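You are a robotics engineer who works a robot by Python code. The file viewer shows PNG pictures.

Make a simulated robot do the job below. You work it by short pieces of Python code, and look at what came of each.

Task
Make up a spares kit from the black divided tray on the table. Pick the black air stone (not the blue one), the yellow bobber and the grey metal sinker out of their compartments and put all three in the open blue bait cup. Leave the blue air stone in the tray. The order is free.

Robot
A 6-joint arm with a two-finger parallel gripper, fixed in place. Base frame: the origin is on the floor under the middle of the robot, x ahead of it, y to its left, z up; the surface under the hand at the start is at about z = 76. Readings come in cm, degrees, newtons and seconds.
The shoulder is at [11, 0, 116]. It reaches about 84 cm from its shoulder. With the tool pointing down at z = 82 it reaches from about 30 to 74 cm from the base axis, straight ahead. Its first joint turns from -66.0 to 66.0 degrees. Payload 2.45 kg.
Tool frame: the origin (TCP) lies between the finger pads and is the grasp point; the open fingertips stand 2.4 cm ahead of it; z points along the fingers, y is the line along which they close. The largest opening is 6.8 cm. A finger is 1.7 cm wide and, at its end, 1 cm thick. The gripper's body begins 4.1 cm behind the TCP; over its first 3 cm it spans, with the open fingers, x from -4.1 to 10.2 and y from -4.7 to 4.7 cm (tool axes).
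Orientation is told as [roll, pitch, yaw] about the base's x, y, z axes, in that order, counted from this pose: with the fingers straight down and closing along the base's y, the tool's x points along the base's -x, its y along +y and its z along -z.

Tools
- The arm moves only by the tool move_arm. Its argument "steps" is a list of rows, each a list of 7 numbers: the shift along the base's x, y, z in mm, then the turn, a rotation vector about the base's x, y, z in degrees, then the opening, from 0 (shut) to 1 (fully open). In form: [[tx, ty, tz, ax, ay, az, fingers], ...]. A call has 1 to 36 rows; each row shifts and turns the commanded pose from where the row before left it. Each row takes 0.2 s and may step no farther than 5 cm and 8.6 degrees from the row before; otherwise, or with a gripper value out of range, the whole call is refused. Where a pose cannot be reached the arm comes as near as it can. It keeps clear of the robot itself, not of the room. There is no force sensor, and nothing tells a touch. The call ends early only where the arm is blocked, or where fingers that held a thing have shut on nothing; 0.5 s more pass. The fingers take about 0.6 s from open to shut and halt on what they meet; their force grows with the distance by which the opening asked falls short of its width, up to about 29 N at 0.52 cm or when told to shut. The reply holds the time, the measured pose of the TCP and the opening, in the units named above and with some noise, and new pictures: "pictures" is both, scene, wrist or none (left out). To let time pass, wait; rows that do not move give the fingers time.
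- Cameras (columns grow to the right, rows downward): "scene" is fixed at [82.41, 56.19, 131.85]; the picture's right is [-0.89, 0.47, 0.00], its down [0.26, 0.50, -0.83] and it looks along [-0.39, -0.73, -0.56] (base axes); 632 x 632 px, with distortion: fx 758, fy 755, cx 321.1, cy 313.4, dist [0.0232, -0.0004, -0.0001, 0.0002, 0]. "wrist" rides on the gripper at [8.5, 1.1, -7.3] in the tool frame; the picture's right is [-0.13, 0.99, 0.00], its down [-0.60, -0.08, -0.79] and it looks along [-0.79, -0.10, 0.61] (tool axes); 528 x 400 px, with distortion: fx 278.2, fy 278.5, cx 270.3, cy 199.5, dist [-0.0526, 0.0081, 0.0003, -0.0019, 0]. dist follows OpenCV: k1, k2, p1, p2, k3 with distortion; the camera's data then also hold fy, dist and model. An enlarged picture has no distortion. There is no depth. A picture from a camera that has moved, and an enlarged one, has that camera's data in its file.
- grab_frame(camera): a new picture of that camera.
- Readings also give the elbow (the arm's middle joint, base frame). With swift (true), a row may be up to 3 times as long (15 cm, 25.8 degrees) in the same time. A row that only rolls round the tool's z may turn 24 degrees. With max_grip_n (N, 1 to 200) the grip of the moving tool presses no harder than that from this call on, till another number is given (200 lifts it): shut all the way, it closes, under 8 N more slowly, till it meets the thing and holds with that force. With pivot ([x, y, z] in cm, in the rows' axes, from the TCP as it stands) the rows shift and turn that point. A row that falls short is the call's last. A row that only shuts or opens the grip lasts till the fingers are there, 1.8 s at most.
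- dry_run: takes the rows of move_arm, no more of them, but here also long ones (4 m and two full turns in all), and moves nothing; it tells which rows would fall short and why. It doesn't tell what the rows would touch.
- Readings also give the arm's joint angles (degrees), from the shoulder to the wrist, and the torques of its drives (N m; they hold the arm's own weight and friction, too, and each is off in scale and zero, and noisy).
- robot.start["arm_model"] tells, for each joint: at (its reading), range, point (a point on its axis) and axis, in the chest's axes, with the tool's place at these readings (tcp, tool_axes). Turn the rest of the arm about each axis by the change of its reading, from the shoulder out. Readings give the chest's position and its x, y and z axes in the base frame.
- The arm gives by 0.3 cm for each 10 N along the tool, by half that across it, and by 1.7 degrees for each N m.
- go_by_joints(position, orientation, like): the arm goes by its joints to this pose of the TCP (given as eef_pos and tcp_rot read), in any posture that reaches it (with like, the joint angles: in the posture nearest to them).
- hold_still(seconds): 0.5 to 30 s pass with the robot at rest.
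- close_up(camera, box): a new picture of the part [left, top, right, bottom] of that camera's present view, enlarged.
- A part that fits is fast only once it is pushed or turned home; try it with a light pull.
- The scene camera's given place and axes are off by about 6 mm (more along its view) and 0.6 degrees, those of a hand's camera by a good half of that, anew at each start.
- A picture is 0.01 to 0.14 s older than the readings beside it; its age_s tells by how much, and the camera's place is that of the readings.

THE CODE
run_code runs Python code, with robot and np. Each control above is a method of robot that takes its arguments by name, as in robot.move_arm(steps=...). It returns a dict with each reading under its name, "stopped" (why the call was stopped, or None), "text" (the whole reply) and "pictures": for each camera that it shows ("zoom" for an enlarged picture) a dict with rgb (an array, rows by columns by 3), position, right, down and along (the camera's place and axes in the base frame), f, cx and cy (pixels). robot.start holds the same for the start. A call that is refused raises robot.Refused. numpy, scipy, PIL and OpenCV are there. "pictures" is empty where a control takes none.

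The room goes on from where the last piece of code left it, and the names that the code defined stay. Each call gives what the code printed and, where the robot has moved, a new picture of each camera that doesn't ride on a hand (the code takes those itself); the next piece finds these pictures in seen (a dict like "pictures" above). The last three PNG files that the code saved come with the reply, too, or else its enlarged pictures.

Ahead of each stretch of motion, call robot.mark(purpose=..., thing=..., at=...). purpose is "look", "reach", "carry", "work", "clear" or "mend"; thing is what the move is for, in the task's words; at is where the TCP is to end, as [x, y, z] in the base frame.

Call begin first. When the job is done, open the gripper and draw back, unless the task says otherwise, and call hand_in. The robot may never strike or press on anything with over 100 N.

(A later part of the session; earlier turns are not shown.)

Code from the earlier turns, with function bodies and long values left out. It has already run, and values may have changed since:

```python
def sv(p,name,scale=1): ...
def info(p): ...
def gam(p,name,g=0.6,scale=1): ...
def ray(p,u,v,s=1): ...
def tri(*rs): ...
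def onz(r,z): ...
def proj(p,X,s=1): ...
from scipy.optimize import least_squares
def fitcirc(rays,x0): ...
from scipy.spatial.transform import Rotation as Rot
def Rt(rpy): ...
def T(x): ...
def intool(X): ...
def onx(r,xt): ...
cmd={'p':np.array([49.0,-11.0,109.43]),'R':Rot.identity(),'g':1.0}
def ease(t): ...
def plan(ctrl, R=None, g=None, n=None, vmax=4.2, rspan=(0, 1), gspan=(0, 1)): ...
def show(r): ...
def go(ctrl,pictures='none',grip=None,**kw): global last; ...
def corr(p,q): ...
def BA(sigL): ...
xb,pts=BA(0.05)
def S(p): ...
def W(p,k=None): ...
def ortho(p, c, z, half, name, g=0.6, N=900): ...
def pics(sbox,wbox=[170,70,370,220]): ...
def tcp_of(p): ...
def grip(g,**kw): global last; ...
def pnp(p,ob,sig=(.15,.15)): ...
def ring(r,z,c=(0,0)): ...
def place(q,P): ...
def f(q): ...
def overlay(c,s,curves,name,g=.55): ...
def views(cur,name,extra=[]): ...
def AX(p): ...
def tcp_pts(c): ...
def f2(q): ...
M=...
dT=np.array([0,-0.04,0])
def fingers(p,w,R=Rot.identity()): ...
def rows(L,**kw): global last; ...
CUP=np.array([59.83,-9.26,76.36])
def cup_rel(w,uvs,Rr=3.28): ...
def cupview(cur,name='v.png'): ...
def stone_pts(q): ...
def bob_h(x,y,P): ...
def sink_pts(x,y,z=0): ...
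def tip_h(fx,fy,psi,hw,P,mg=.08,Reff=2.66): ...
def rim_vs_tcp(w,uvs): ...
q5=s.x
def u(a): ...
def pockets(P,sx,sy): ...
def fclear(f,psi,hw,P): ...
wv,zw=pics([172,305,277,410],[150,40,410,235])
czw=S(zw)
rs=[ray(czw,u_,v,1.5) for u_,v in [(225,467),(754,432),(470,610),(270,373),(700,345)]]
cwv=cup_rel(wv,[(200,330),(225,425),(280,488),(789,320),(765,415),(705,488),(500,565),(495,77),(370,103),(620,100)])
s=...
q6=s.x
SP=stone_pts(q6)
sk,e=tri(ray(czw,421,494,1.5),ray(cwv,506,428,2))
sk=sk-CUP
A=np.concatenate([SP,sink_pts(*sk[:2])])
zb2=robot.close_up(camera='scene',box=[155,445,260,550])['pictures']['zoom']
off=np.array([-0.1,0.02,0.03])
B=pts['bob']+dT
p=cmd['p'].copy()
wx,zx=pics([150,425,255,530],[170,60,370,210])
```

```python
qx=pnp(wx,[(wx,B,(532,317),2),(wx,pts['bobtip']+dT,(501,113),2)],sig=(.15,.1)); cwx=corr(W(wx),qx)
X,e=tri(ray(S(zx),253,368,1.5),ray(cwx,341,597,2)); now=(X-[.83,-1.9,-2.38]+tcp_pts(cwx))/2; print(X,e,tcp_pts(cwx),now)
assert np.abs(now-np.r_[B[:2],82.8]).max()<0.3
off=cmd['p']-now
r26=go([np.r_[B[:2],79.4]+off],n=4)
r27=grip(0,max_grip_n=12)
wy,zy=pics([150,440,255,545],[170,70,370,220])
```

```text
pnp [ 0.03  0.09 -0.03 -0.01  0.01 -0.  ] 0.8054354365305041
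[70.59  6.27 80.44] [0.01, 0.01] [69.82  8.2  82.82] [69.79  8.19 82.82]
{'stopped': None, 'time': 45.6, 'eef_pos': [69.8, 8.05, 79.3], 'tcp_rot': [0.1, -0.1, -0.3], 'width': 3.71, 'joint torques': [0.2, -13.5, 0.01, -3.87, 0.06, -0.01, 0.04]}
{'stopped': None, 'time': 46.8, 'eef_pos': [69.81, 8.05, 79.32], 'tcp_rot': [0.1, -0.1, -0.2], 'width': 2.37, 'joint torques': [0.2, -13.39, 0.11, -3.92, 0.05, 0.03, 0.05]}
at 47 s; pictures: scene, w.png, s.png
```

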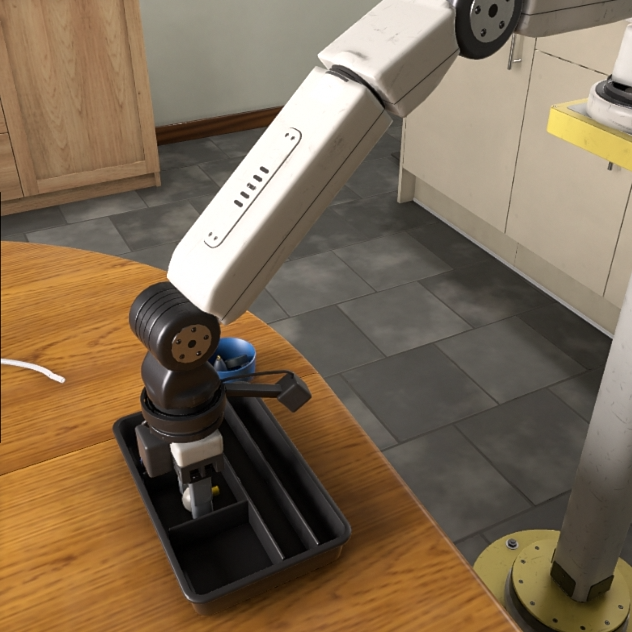

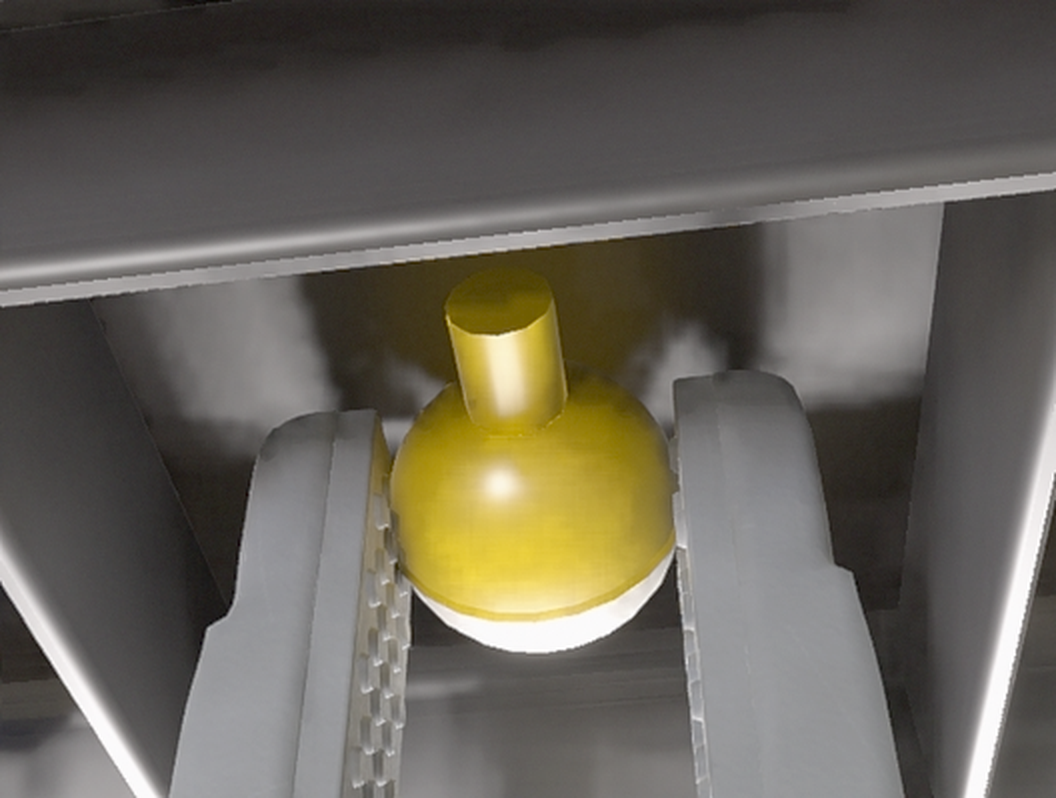

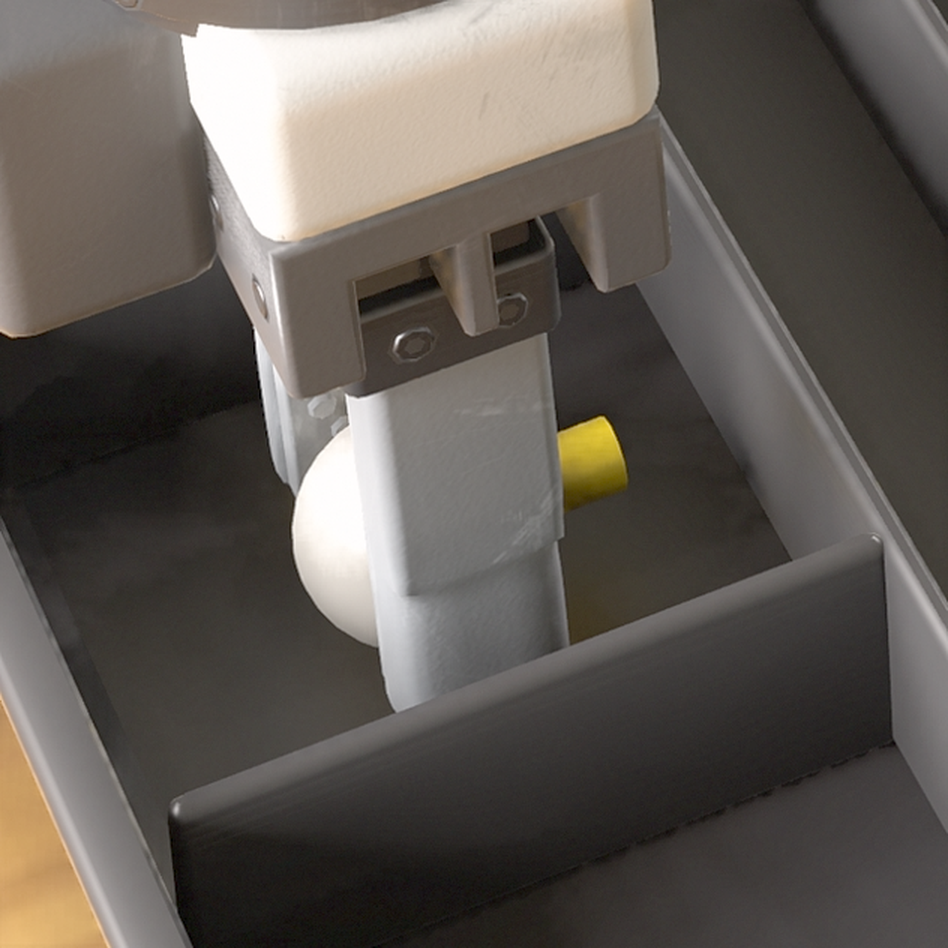

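```python
tgt=CUP+[0.2,-1.42,5.53]
robot.mark(purpose='carry',thing='yellow bobber',at=[float(v) for v in tgt])
p=cmd['p'].copy(); off=np.array([-0.12,0.0,-0.05])
r28=go([[p[0],p[1],82.5],[p[0],p[1],85.3],np.r_[tgt[:2],85.3]+off,tgt+off],R=Rot.from_euler('z',-12,degrees=True),rspan=(.3,.8),n=16)
wz,zz=pics([172,305,277,410],[170,50,430,245])
```

```text
{'stopped': None, 'time': 50.4, 'eef_pos': [59.99, -10.77, 81.8], 'tcp_rot': [-0.3, 0.3, -12.0], 'width': 2.31, 'joint torques': [-0.19, -11.53, 0.12, -3.05, 0.03, 0.1, 0.08]}
at 50 s; pictures: scene, w.png, s.png
```

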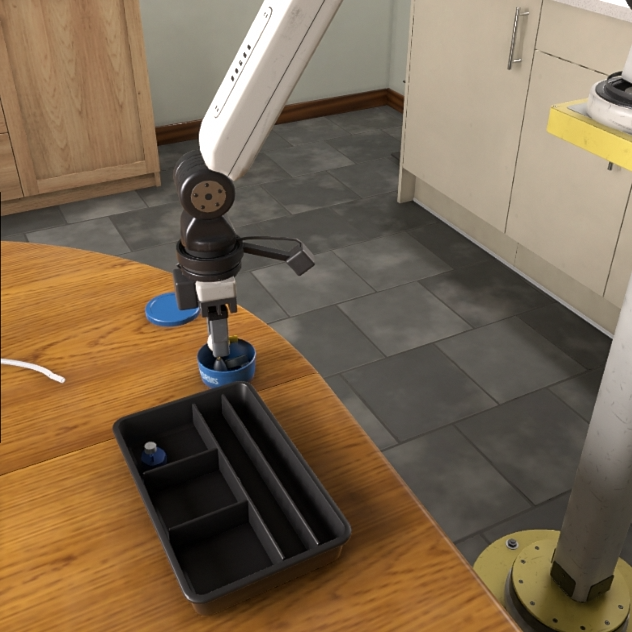

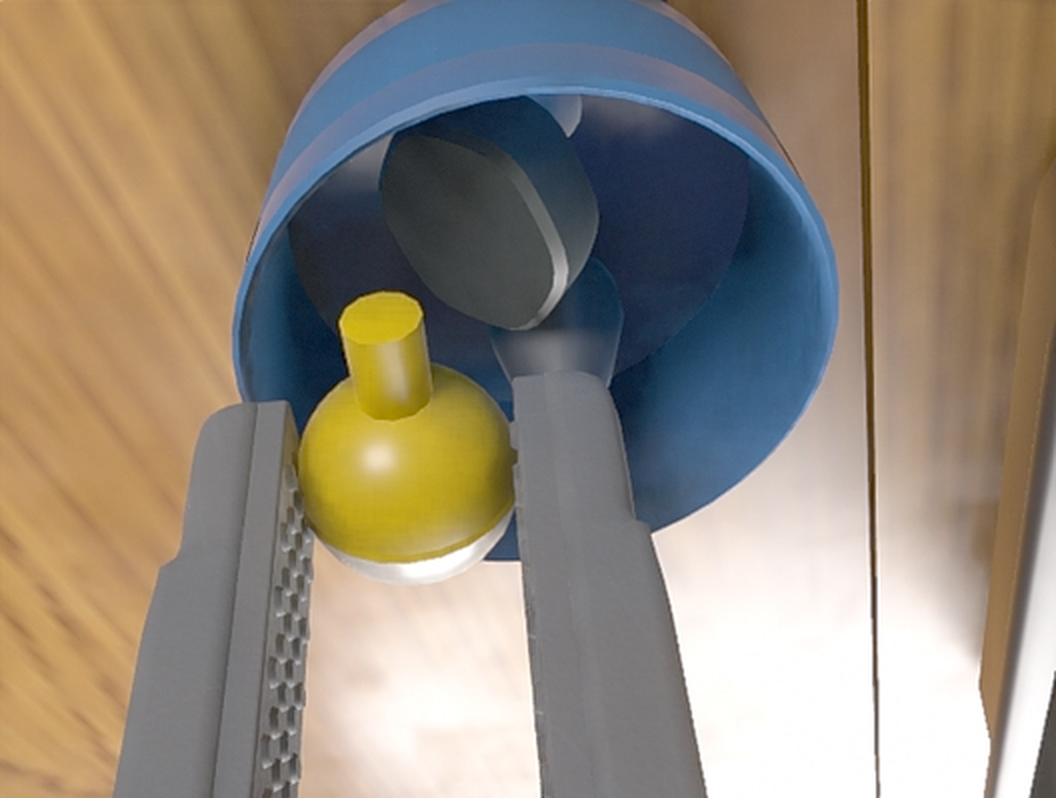

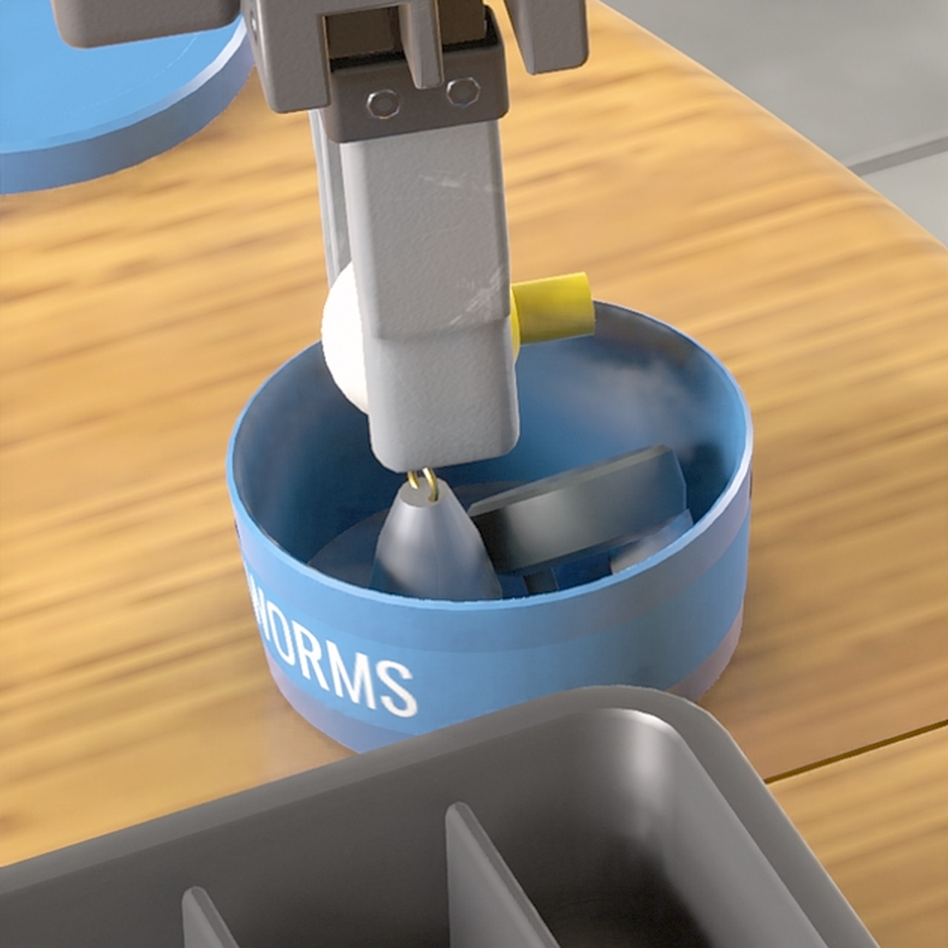

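```python
cwz=cup_rel(wz,[(232,335),(241,395),(839,295),(800,420),(690,517),(500,561),(545,79),(400,111),(690,100)])
print(tcp_pts(cwz)-CUP); assert np.abs(tcp_pts(cwz)-tgt).max()<0.25
robot.mark(purpose='clear',thing='yellow bobber',at=[float(v) for v in tgt+[0,0,8]])
r29=grip(0.47)
r30=go([cmd['p']+[0,0,8]],g=1.0,gspan=(.4,.8),n=5)
w9,z9=pics([172,305,277,410],[200,0,400,150])
```

```text
rim fit [59.7  -9.28 79.02] 0.027066664173625465 tcp [ 60.04 -10.7   81.83] expected [ 59.96 -10.62  81.89]
[ 0.28 -1.51  5.47]
{'stopped': None, 'time': 51.0, 'eef_pos': [59.98, -10.77, 81.8], 'tcp_rot': [0.1, 0.1, -12.0], 'width': 3.22, 'joint torques': [0.09, -12.09, 0.28, -2.77, 0.07, 0.02, 0.06]}
{'stopped': None, 'time': 52.5, 'eef_pos': [59.95, -10.72, 89.76], 'tcp_rot': [0.1, 0.0, -11.9], 'width': 6.78, 'joint torques': [0.35, -11.51, 0.12, -3.33, 0.08, 0.11, 0.02]}
at 52 s; pictures: scene, w.png, s.png
```

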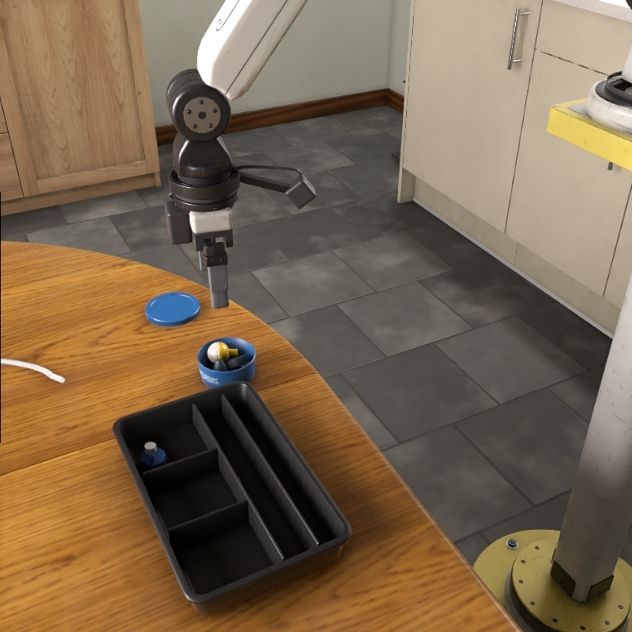

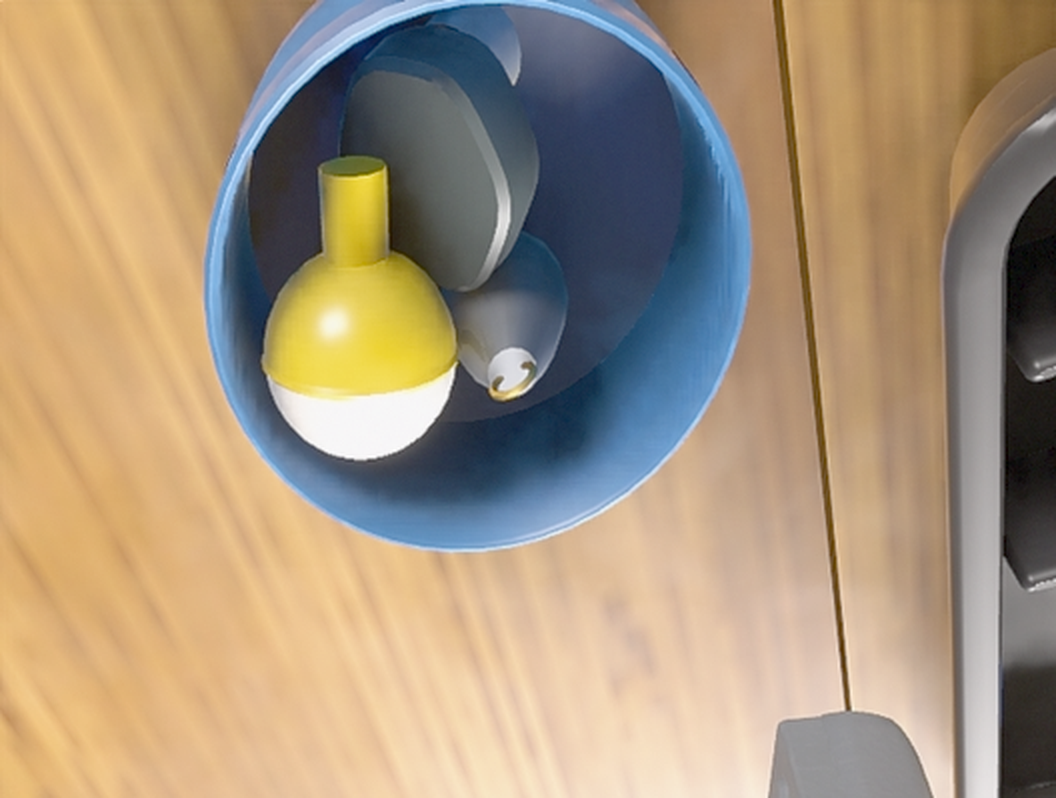

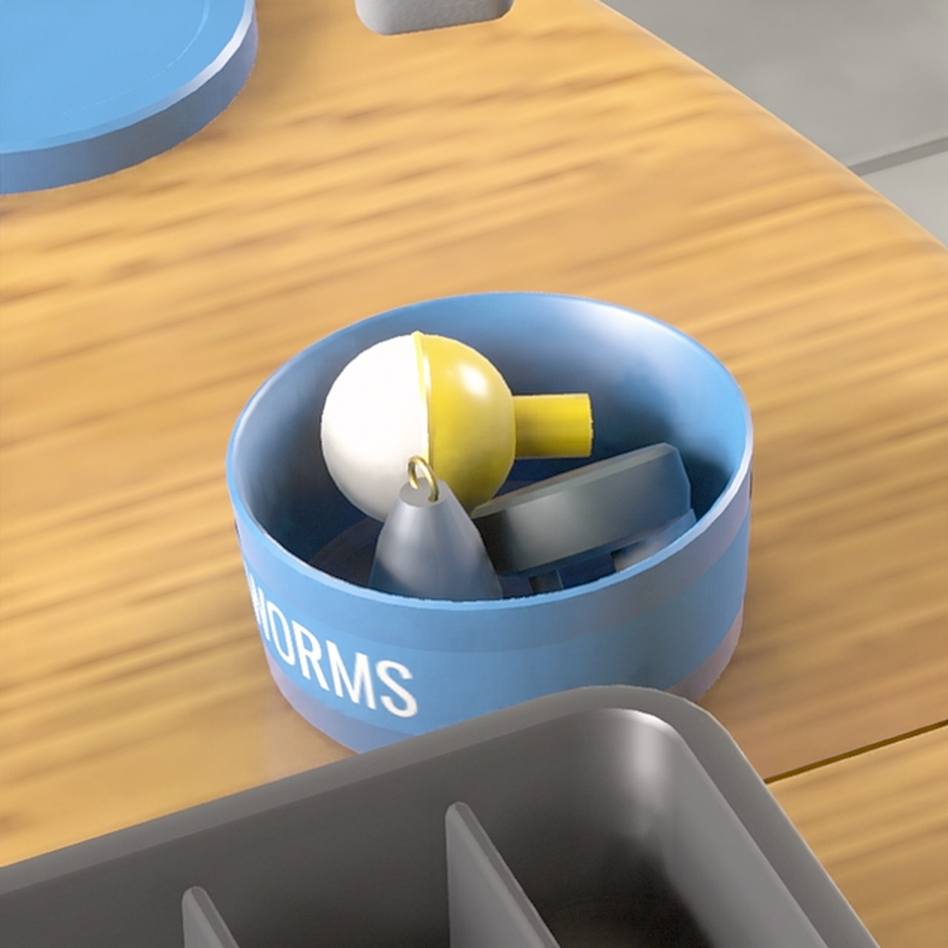

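```python
cw9=cup_rel(w9,[(204,290),(235,415),(330,520),(460,553),(620,497),(720,370),(751,245),(700,90),(250,125)])
X,e=tri(ray(S(z9),418,431,1.5),ray(cw9,360,353,2)); print('bobber centre',X-CUP,e)
X,e=tri(ray(S(z9),591,425,1.5),ray(cw9,353,167,2)); print('stem tip',X-CUP,e)
zf1=robot.close_up(camera='scene',box=[172,305,277,410])['pictures']['zoom']; gam(zf1,'s.png',0.7,1.5)
zf2=robot.close_up(camera='scene',box=[100,370,360,630])['pictures']['zoom']; gam(zf2,'zt.png',0.8)
```

```text
rim fit [59.67 -9.25 79.12] 0.045556896868951036 tcp [ 60.01 -10.63  89.81] expected [ 59.96 -10.62  89.89]
bobber centre [ 0.37 -1.6   2.  ] [0.02, 0.02]
stem tip [-1.7  -0.94  1.84] [0.02, 0.02]
at 52 s; pictures: s.png, zt.png
```

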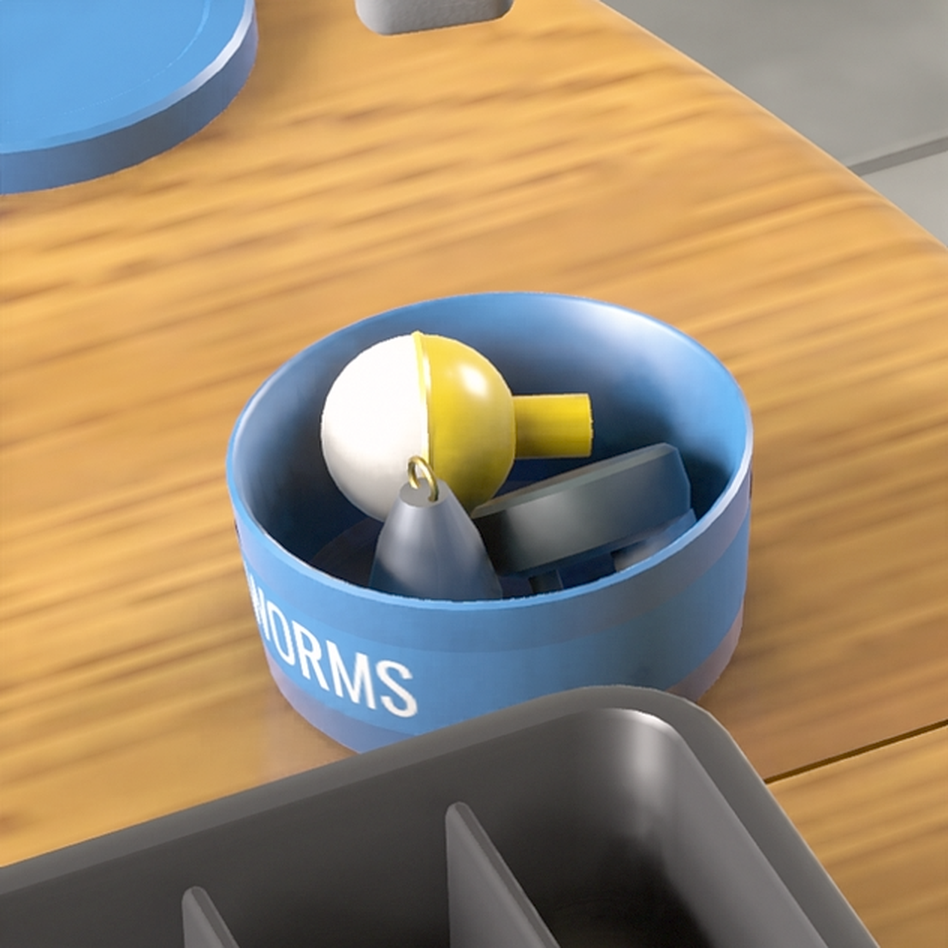

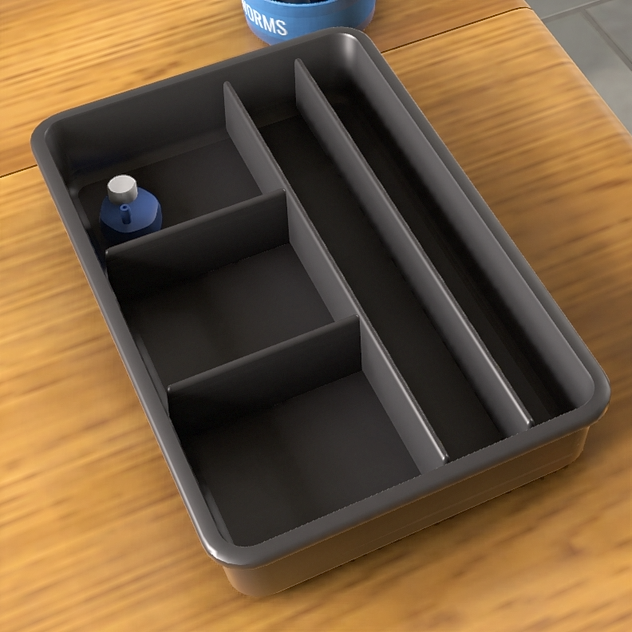

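Request:
hand_in()

```text
Handed in.
```

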